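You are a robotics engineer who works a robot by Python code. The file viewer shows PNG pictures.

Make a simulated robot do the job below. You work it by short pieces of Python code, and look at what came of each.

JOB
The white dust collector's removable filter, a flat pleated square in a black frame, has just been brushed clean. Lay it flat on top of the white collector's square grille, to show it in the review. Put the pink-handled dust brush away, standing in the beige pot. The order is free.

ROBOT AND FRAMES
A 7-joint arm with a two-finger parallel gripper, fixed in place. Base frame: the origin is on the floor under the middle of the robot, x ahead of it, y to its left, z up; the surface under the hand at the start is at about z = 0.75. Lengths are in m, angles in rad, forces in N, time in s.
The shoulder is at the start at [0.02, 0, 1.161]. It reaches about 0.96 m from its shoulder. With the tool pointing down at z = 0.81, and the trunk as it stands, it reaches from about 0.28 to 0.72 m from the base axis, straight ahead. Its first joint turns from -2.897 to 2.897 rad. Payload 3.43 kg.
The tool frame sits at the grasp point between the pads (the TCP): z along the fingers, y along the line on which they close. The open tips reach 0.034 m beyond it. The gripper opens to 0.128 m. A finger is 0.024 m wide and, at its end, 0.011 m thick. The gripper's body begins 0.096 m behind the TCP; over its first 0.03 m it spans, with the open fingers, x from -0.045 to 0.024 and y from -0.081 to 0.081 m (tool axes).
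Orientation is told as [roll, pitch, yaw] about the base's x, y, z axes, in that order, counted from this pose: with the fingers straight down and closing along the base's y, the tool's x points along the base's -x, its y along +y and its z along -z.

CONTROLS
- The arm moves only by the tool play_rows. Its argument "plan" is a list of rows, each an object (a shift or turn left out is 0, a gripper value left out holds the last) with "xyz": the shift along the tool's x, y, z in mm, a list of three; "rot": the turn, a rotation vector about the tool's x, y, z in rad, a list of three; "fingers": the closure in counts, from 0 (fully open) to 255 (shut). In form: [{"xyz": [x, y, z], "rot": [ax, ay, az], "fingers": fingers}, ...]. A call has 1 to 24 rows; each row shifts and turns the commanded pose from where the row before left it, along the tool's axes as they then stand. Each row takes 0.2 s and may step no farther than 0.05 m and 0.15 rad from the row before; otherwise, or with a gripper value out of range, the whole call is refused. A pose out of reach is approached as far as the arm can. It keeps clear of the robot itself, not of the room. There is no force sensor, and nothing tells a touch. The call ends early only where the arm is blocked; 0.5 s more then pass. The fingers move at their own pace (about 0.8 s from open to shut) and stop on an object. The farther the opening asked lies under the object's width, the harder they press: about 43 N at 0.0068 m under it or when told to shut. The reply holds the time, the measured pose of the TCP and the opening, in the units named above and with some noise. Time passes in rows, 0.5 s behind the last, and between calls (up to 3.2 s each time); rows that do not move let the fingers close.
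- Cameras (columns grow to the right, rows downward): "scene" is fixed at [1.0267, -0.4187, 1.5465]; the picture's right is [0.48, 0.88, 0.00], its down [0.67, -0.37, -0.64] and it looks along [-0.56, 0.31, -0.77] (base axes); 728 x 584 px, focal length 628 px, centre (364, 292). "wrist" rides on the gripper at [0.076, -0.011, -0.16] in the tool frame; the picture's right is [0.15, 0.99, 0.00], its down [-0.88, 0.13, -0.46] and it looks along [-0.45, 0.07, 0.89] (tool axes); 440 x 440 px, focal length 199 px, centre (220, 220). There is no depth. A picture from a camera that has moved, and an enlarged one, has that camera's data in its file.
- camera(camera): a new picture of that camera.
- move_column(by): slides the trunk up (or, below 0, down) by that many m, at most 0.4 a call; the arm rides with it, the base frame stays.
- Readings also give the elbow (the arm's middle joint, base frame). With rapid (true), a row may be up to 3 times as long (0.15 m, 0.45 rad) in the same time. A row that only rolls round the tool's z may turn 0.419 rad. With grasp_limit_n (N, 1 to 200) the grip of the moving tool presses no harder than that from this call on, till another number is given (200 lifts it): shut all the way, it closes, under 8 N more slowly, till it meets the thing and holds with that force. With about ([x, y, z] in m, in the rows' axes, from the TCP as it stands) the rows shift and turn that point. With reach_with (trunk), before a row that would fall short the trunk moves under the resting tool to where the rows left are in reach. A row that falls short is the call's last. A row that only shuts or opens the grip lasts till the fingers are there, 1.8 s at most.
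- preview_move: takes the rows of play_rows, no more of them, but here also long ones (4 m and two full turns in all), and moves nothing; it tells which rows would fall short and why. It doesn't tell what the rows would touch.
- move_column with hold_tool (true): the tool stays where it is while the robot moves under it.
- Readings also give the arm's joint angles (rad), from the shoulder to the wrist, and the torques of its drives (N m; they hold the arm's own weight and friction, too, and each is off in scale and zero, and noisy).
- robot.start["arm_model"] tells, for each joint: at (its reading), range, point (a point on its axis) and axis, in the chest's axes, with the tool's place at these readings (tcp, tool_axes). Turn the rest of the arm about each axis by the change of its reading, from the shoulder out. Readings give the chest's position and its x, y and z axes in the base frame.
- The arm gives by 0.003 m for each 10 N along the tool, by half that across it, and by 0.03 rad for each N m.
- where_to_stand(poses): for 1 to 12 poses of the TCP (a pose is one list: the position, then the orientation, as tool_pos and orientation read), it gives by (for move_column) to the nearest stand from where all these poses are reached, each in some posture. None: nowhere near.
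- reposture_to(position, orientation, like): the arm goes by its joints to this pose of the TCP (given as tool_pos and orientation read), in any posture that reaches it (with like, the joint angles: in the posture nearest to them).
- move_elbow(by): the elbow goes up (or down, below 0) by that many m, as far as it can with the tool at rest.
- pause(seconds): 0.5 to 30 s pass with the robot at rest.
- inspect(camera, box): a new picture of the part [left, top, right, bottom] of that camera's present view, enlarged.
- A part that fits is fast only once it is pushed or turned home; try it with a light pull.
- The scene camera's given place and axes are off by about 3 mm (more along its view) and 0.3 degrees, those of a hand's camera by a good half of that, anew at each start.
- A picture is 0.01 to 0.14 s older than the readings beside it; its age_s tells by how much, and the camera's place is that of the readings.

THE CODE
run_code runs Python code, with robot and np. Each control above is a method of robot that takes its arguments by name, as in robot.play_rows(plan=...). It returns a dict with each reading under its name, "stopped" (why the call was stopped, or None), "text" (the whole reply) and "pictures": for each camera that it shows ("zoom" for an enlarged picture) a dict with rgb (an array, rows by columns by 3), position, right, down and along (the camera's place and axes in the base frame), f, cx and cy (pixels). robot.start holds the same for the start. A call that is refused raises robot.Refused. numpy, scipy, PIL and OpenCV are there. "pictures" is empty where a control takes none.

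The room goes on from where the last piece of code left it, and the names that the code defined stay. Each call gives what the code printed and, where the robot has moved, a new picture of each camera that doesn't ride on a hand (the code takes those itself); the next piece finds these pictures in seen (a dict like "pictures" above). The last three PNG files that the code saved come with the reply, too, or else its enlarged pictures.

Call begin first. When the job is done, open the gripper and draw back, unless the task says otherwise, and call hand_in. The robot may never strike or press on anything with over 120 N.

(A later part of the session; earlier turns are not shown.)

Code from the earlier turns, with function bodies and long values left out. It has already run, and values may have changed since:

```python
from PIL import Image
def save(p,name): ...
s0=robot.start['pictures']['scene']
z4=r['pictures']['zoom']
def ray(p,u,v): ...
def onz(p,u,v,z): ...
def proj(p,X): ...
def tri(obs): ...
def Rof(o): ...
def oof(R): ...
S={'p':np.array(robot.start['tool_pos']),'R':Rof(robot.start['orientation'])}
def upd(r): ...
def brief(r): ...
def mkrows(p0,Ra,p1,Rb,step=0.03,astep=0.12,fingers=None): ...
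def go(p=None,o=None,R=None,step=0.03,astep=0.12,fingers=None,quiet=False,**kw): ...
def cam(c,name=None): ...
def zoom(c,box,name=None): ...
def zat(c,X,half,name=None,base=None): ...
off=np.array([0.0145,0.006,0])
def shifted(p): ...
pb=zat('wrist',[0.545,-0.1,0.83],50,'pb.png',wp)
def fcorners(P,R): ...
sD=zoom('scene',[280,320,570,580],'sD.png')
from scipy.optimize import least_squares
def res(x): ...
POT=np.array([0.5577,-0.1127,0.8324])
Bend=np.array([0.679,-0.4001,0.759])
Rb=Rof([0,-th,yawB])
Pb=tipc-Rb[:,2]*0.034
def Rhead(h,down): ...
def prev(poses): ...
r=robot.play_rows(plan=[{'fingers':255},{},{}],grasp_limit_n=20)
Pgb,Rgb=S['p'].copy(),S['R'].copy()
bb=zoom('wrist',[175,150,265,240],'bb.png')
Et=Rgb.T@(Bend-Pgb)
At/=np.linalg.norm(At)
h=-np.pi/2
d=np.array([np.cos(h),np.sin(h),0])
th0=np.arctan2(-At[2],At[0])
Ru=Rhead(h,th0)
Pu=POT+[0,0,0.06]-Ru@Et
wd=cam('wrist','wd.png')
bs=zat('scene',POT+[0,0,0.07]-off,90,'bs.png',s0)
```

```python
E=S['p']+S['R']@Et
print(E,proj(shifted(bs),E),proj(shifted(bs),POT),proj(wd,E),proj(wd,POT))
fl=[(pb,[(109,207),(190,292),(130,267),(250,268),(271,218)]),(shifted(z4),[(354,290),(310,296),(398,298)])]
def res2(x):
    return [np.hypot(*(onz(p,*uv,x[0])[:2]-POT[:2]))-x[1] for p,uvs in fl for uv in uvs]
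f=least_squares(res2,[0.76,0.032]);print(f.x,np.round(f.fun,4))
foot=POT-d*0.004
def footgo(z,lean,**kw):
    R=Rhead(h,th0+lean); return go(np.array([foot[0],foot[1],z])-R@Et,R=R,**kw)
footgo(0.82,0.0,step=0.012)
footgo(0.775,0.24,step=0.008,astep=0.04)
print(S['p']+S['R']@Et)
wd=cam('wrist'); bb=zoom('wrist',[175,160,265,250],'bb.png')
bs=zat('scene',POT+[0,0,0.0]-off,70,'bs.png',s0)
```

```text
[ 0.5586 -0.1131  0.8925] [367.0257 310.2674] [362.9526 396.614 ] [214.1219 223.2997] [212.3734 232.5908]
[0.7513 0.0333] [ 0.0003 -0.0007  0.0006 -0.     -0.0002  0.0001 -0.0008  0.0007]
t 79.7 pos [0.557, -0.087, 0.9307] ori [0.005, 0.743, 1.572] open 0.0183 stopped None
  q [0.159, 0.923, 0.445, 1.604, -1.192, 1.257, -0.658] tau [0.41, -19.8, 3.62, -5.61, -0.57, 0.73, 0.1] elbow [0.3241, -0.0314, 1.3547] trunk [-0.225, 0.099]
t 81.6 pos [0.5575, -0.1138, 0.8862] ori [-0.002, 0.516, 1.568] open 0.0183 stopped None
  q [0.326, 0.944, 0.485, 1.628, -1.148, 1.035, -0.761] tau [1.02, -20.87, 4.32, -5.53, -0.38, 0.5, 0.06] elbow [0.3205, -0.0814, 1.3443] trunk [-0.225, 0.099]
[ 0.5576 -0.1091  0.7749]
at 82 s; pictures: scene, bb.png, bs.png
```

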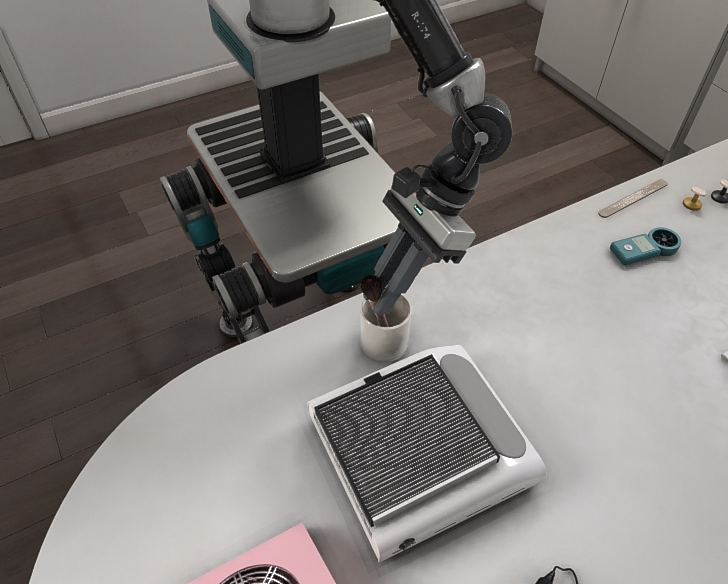

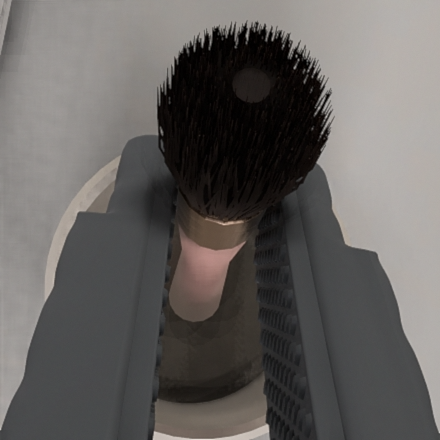

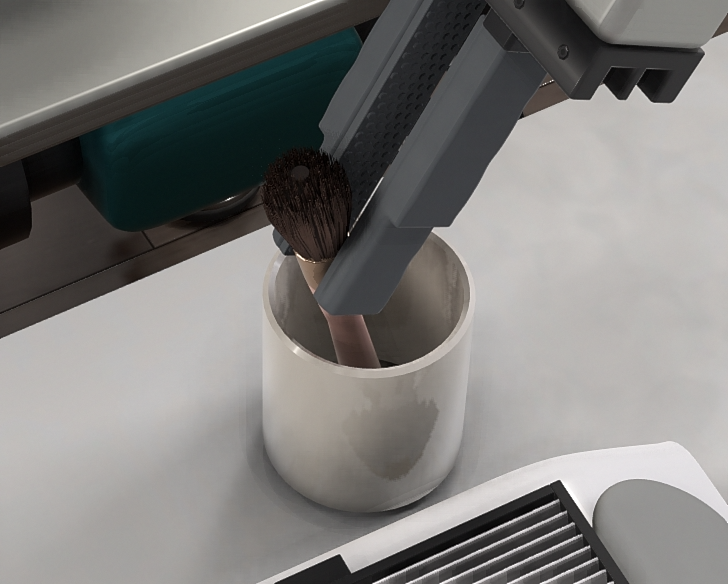

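```python
def vstep(dz,n=1):
    v=S['R'].T@np.array([0,0,dz*1000.])/n
    r=robot.play_rows(plan=[{'xyz':[float(a) for a in v]}]*n);upd(r);return r
vstep(-0.010,4)
z0=(S['p']+S['R']@Et)[2]; t0=S['r']['joint torques'][1]
print(z0,S['r']['joint torques'])
cmd=z0
for i in range(6):
    vstep(-0.002); cmd-=0.002
    r=robot.pause(seconds=0.5);upd(r)
    z=(S['p']+S['R']@Et)[2]
    print(round(cmd,4),round(z,4),S['r']['joint torques'],S['r']['opening'])
    if z-cmd>0.0014 or S['r']['joint torques'][1]-t0>1.3: break
wd=cam('wrist'); bb=zoom('wrist',[175,160,265,250],'bb.png')
bs=zat('scene',POT+[0,0,0.0]-off,70,'bs.png',s0)
```

```text
0.7633556446895465 [0.95, -20.12, 3.93, -5.42, -0.53, 0.47, 0.13]
0.7614 0.7627 [0.52, -20.5, 4.51, -5.68, -0.39, 0.56, 0.11] 0.0183
0.7594 0.7609 [0.52, -20.37, 4.27, -5.54, -0.38, 0.56, 0.09] 0.0183
at 85 s; pictures: scene, bb.png, bs.png
```

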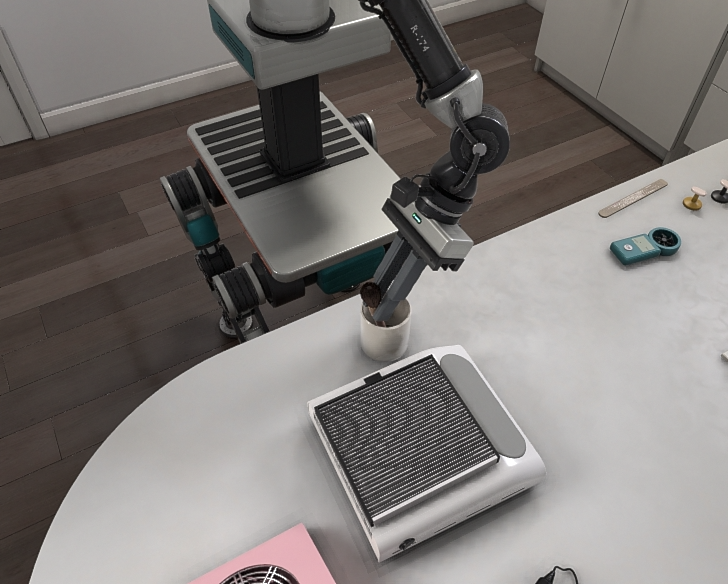

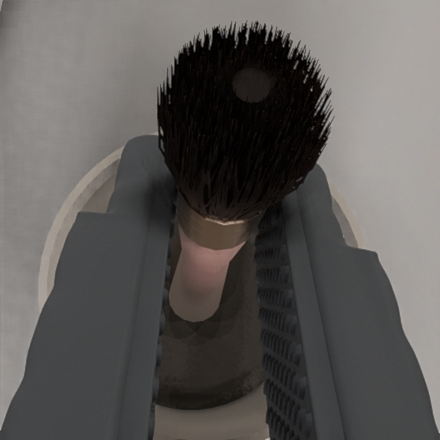

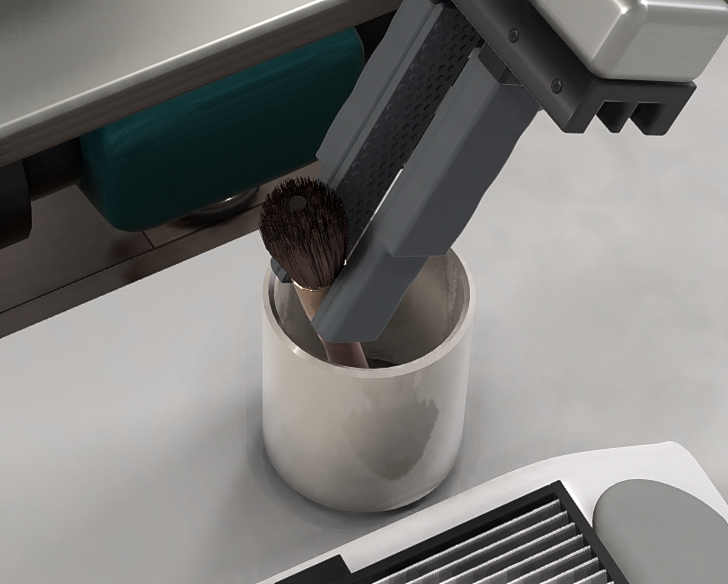

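```python
tau0=np.array(S['r']['joint torques']); zprev=(S['p']+S['R']@Et)[2]
for i in range(5):
    vstep(-0.0015)
    r=robot.pause(seconds=0.5);upd(r)
    E=(S['p']+S['R']@Et); tau=np.array(r['joint torques'])
    print(E,tau-tau0,r['opening'])
    if tau[1]-tau0[1]>0.9 and tau[3]-tau0[3]>0.5: print('touch');break
wd=cam('wrist'); bb=zoom('wrist',[175,160,265,250],'bb.png')
bs=zat('scene',POT+[0,0,0.0]-off,70,'bs.png',s0)
```

```text
[ 0.5582 -0.1085  0.7594] [ 0.21 -0.2  -0.05  0.12  0.01 -0.01  0.01] 0.0183
[ 0.5581 -0.1098  0.758 ] [ 0.05 -0.05 -0.01 -0.04  0.02  0.02  0.  ] 0.0183
[ 0.5573 -0.1074  0.7565] [-0.02  0.1   0.08 -0.14  0.01  0.01  0.01] 0.0183
[ 0.5576 -0.109   0.7535] [ 0.2  -0.11 -0.12  0.05 -0.01 -0.04 -0.01] 0.0183
[ 0.5573 -0.1106  0.7525] [ 0.02 -0.21 -0.04  0.08  0.02 -0.03 -0.02] 0.0183
at 90 s; pictures: scene, bb.png, bs.png
```

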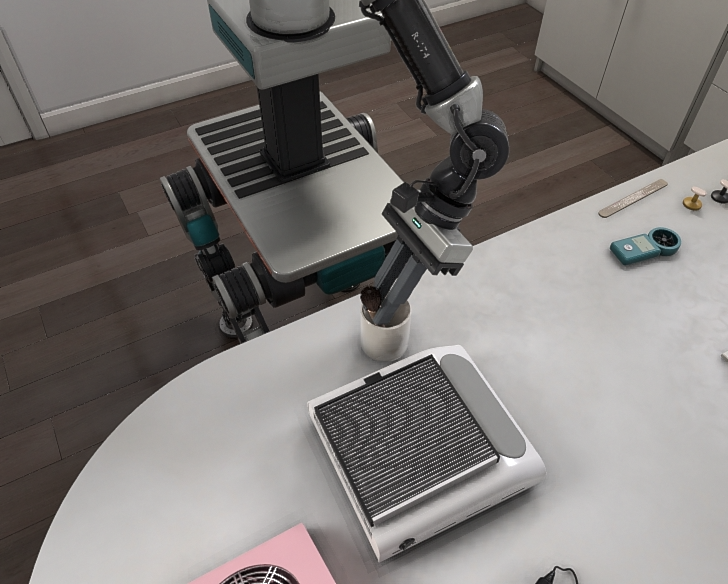

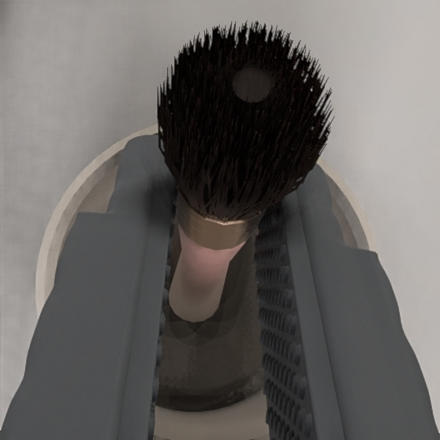

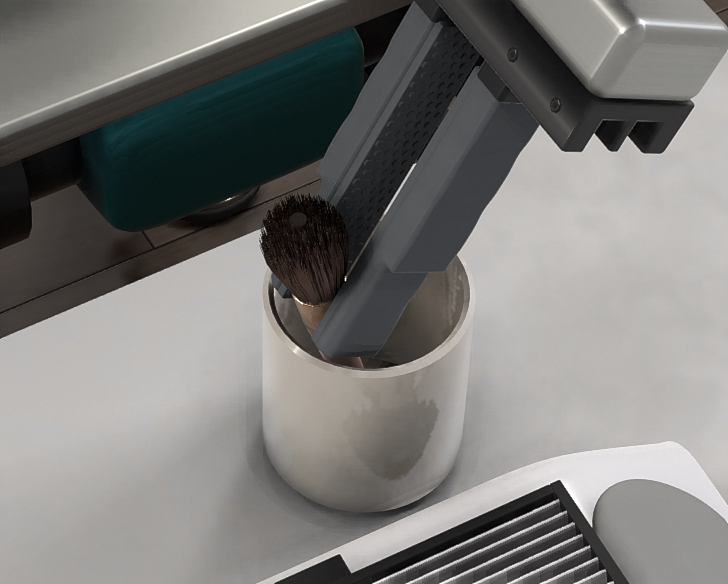

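```python
for i in range(2):
    vstep(-0.001)
    r=robot.pause(seconds=0.5);upd(r)
    E=(S['p']+S['R']@Et); tau=np.array(r['joint torques'])
    print(E,tau-tau0,r['opening'])
    if tau[1]-tau0[1]>0.7 and tau[3]-tau0[3]>0.4: print('touch');break
bb=zoom('wrist',[175,160,265,250],'bb.png')
bs=zat('scene',POT+[0,0,0.0]-off,50,'bs.png',s0)
```

```text
[ 0.5573 -0.1106  0.7525] [ 0.19 -0.28  0.06 -0.09  0.03  0.   -0.02] 0.0183
[ 0.5584 -0.1099  0.7514] [ 0.11 -0.34  0.04 -0.08 -0.02  0.02  0.  ] 0.0183
at 92 s; pictures: scene, bb.png, bs.png
```

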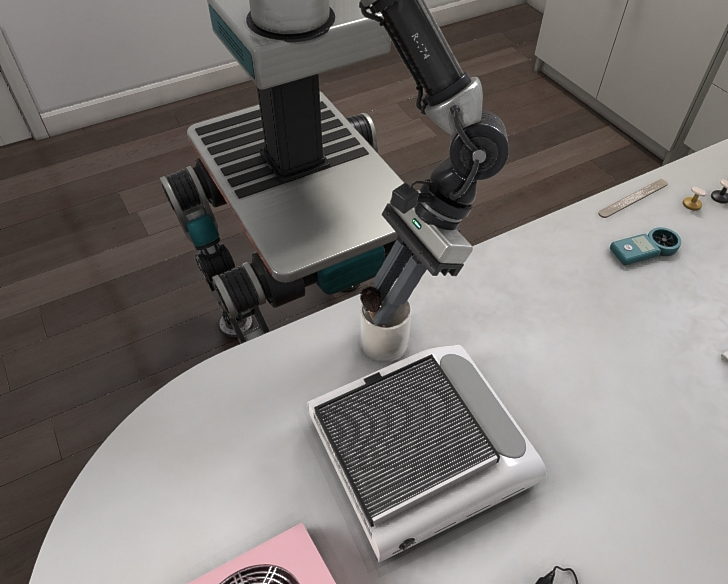

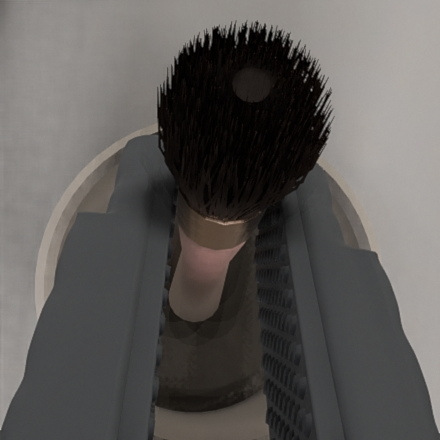

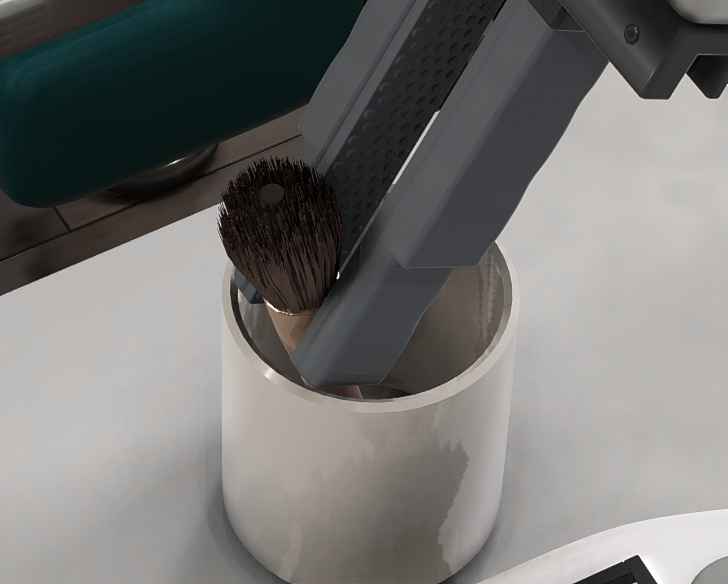

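```python
r=robot.play_rows(plan=[{'fingers':214},{},{'fingers':206},{},{}]);upd(r);brief(r)
r=robot.pause(seconds=1.0);upd(r)
bb=zoom('wrist',[175,150,265,240],'bb.png')
bs=zat('scene',POT+[0,0,0.0]-off,55,'bs.png',s0)
```

```text
t 93.6 pos [0.5587, -0.1152, 0.8628] ori [0.003, 0.513, 1.57] open 0.0251 stopped None
  q [0.326, 0.998, 0.483, 1.606, -1.185, 1.026, -0.737] tau [0.25, -20.77, 4.3, -5.57, -0.54, 0.3, 0.13] elbow [0.3287, -0.0857, 1.3316] trunk [-0.225, 0.099]
at 95 s; pictures: scene, bb.png, bs.png
```

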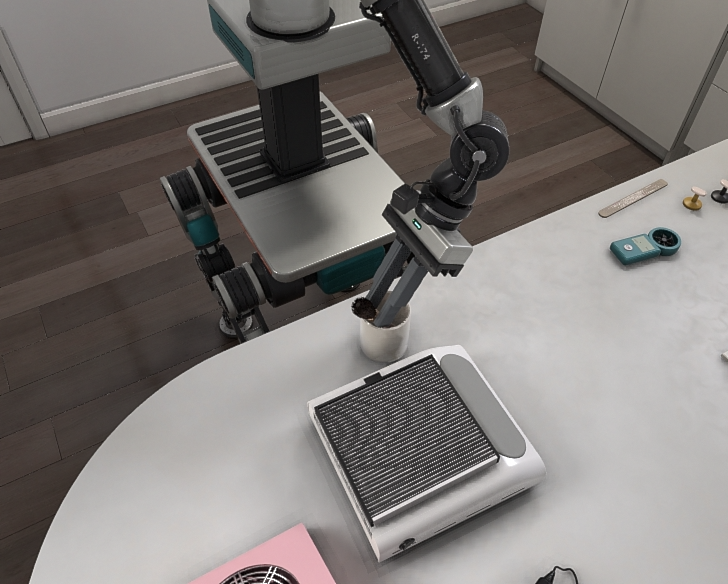

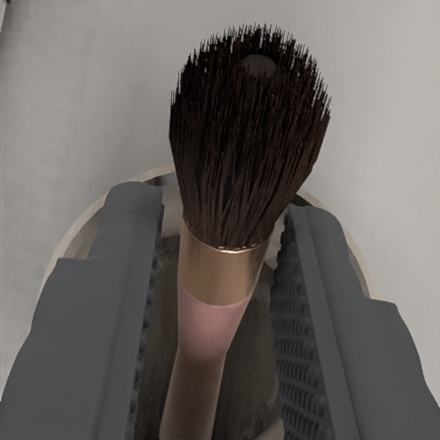

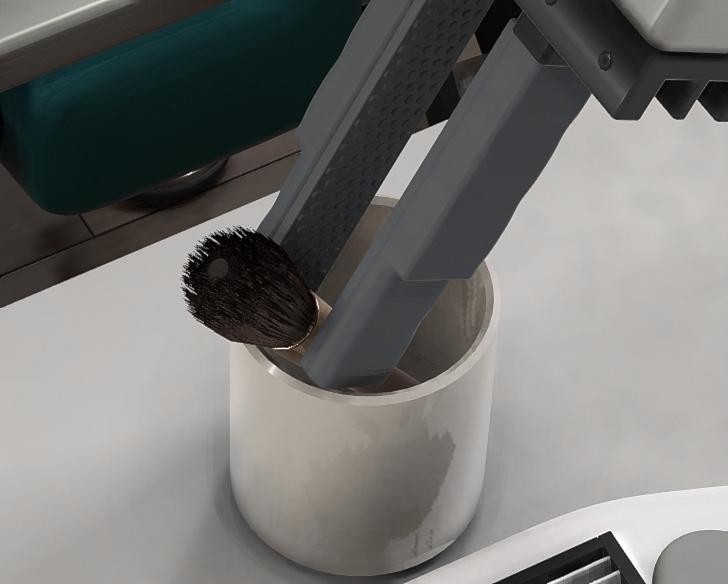

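```python
r=robot.play_rows(plan=[{'xyz':[0,0,-3]}]*3+[{'xyz':[0,0,-6]}]*3+[{'xyz':[0,0,-12]}]*6);upd(r);brief(r)
r=robot.play_rows(plan=[{'fingers':0}],grasp_limit_n=200);upd(r)
go([0.60,-0.04,1.0],R=Rhead(h,np.pi/2-0.15),step=0.02)
r=robot.pause(seconds=2.0);upd(r)
wd=cam('wrist'); bb=zat('wrist',POT+[0,-0.015,0.0],50,'bb.png',wd)
bs=zat('scene',POT+[0,-0.01,-0.01]-off,55,'bs.png',s0)
```

```text
t 97.5 pos [0.5586, -0.0654, 0.9488] ori [0.001, 0.513, 1.57] open 0.0251 stopped None
  q [0.283, 0.845, 0.559, 1.625, -1.049, 1.154, -0.789] tau [0.13, -19.86, 4.61, -6.47, -0.35, 0.61, 0.02] elbow [0.3035, -0.0631, 1.3767] trunk [-0.225, 0.099]
t 99.9 pos [0.5989, -0.041, 1.0012] ori [0.003, 0.15, 1.577] open 0.128 stopped None
  q [0.475, 0.86, 0.768, 1.419, -0.777, 1.178, -1.117] tau [0.8, -19.54, 6.02, -7.15, -0.02, 0.02, 0.04] elbow [0.289, -0.1118, 1.3765] trunk [-0.225, 0.099]
at 102 s; pictures: scene, bb.png, bs.png
```

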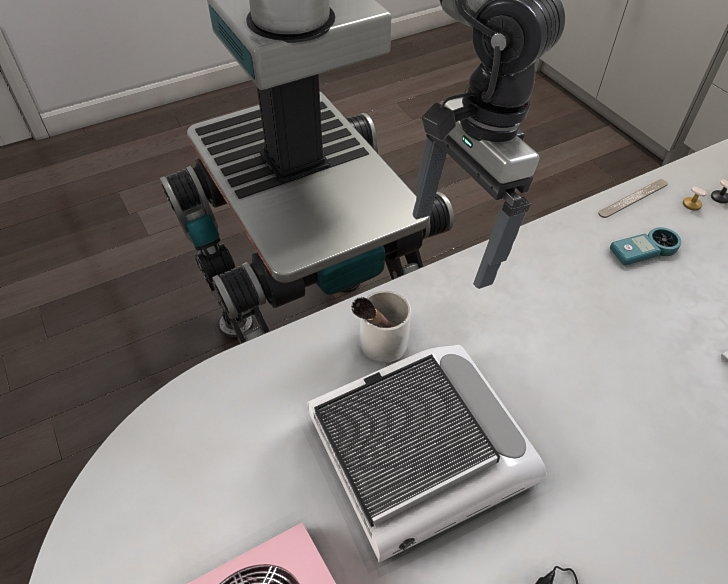

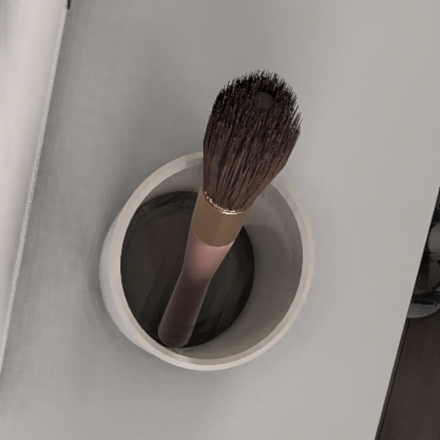

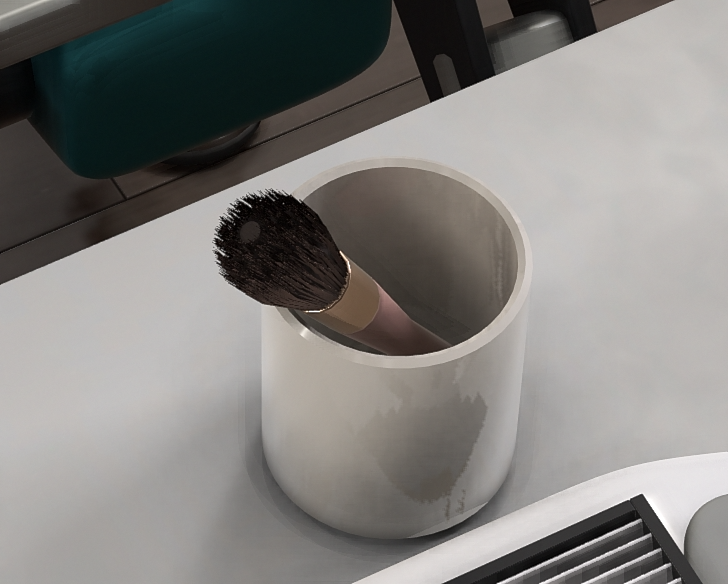

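```python
tip,rs=tri([(bb,262,101),(shifted(bs),249,231)]);print(tip,rs)
ft=onz(bb,174,338,0.758);print(ft)
v=tip-ft;print('lean',np.degrees(np.arccos(v[2]/np.linalg.norm(v))),np.linalg.norm(v))
bsA=bs; sDa=sD
go([0.46,-0.02,1.04],R=Rhead(h,np.pi/2),step=0.025,quiet=True)
go([0.455,-0.029,1.03],[0,0,0])
r=robot.pause(seconds=5.0);upd(r)
bs=zat('scene',POT+[0,-0.01,-0.01]-off,55,'bs.png',s0)
sD=zoom('scene',[280,320,570,580],'sD.png')
print(np.abs(bs['rgb'].astype(float)-bsA['rgb']).mean())
sN=cam('scene')
df=np.abs(sN['rgb'].astype(float)-s0['rgb'].astype(float)).mean(2)
Image.fromarray(np.clip(df*4,0,255).astype(np.uint8)).save('diff.png')
```

```text
[ 0.5586 -0.1588  0.8717] [array([-0.1,  0.2]), array([ 0.1, -0. ])]
[ 0.5576 -0.0855  0.758 ]
lean 32.79847148417985 0.1352365491133443
t 107.1 pos [0.4555, -0.0296, 1.0276] ori [0.001, -0.001, -0.006] open 0.128 stopped None
  q [0.581, 0.4, 0.614, 1.976, -0.302, 0.855, 0.201] tau [0.02, -12.74, 3.19, -7.14, 0.03, -0.06, 0.12] elbow [0.1704, -0.0734, 1.4824] trunk [-0.225, 0.099]
1.165939083747303
at 112 s; pictures: scene, bs.png, sD.png, diff.png
```

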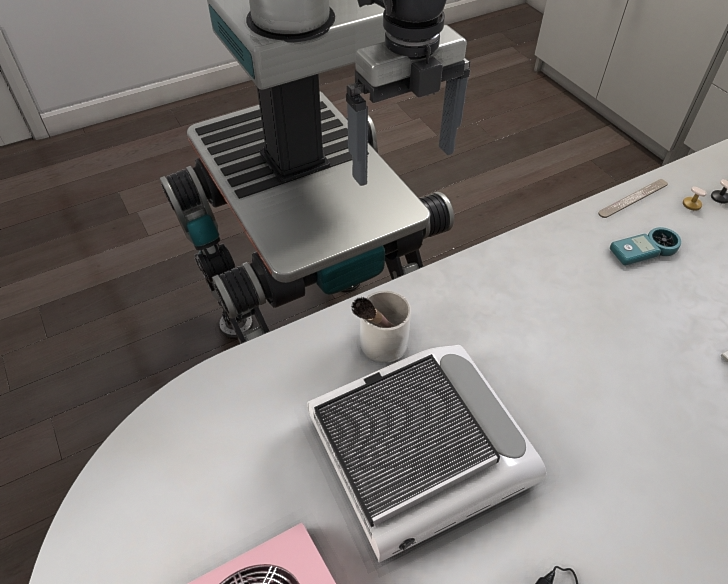

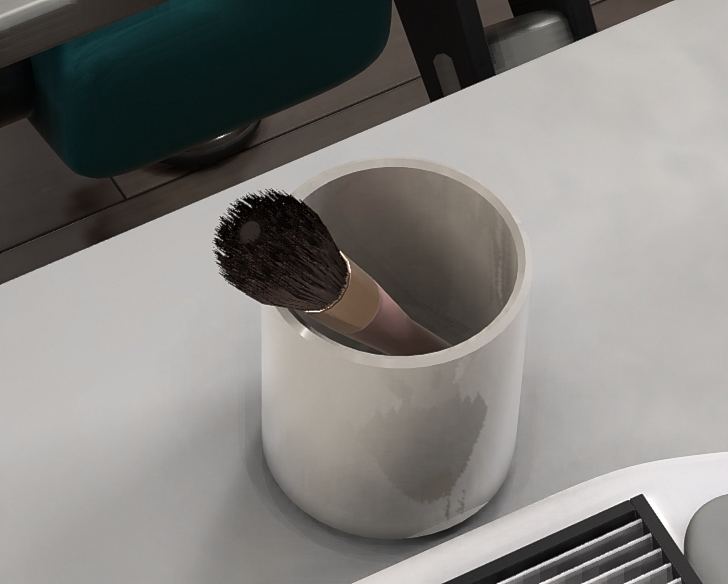

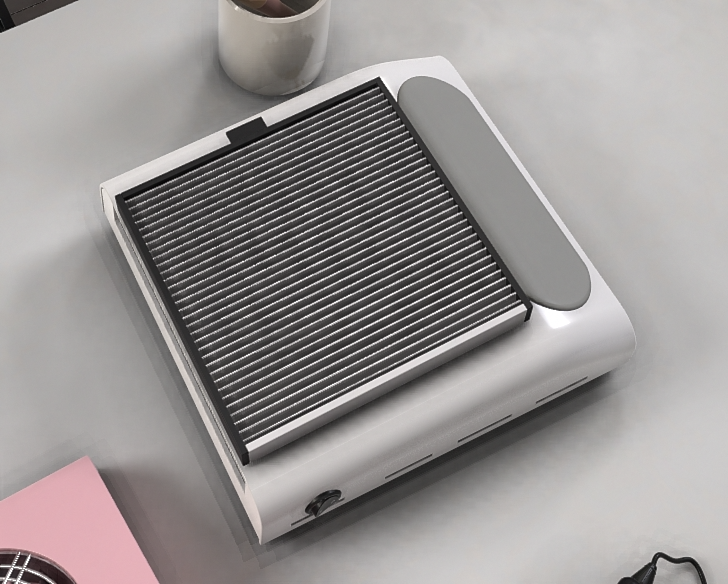

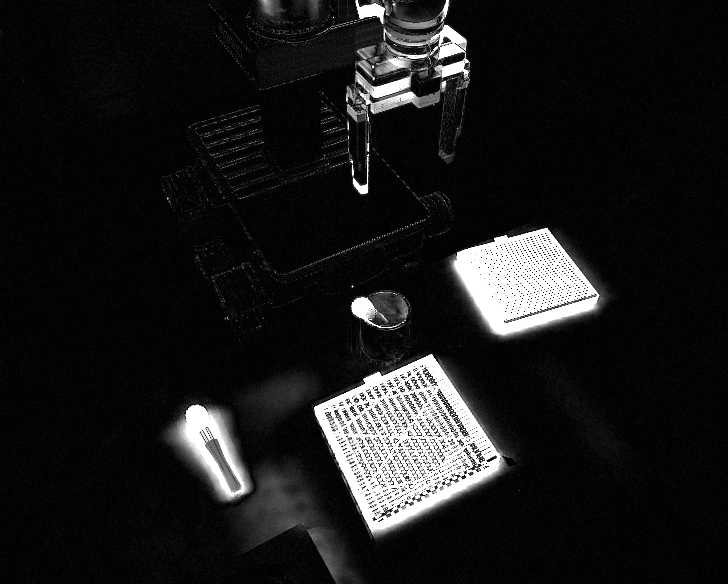

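Request:
hand_in()

```text
Handed in.
```

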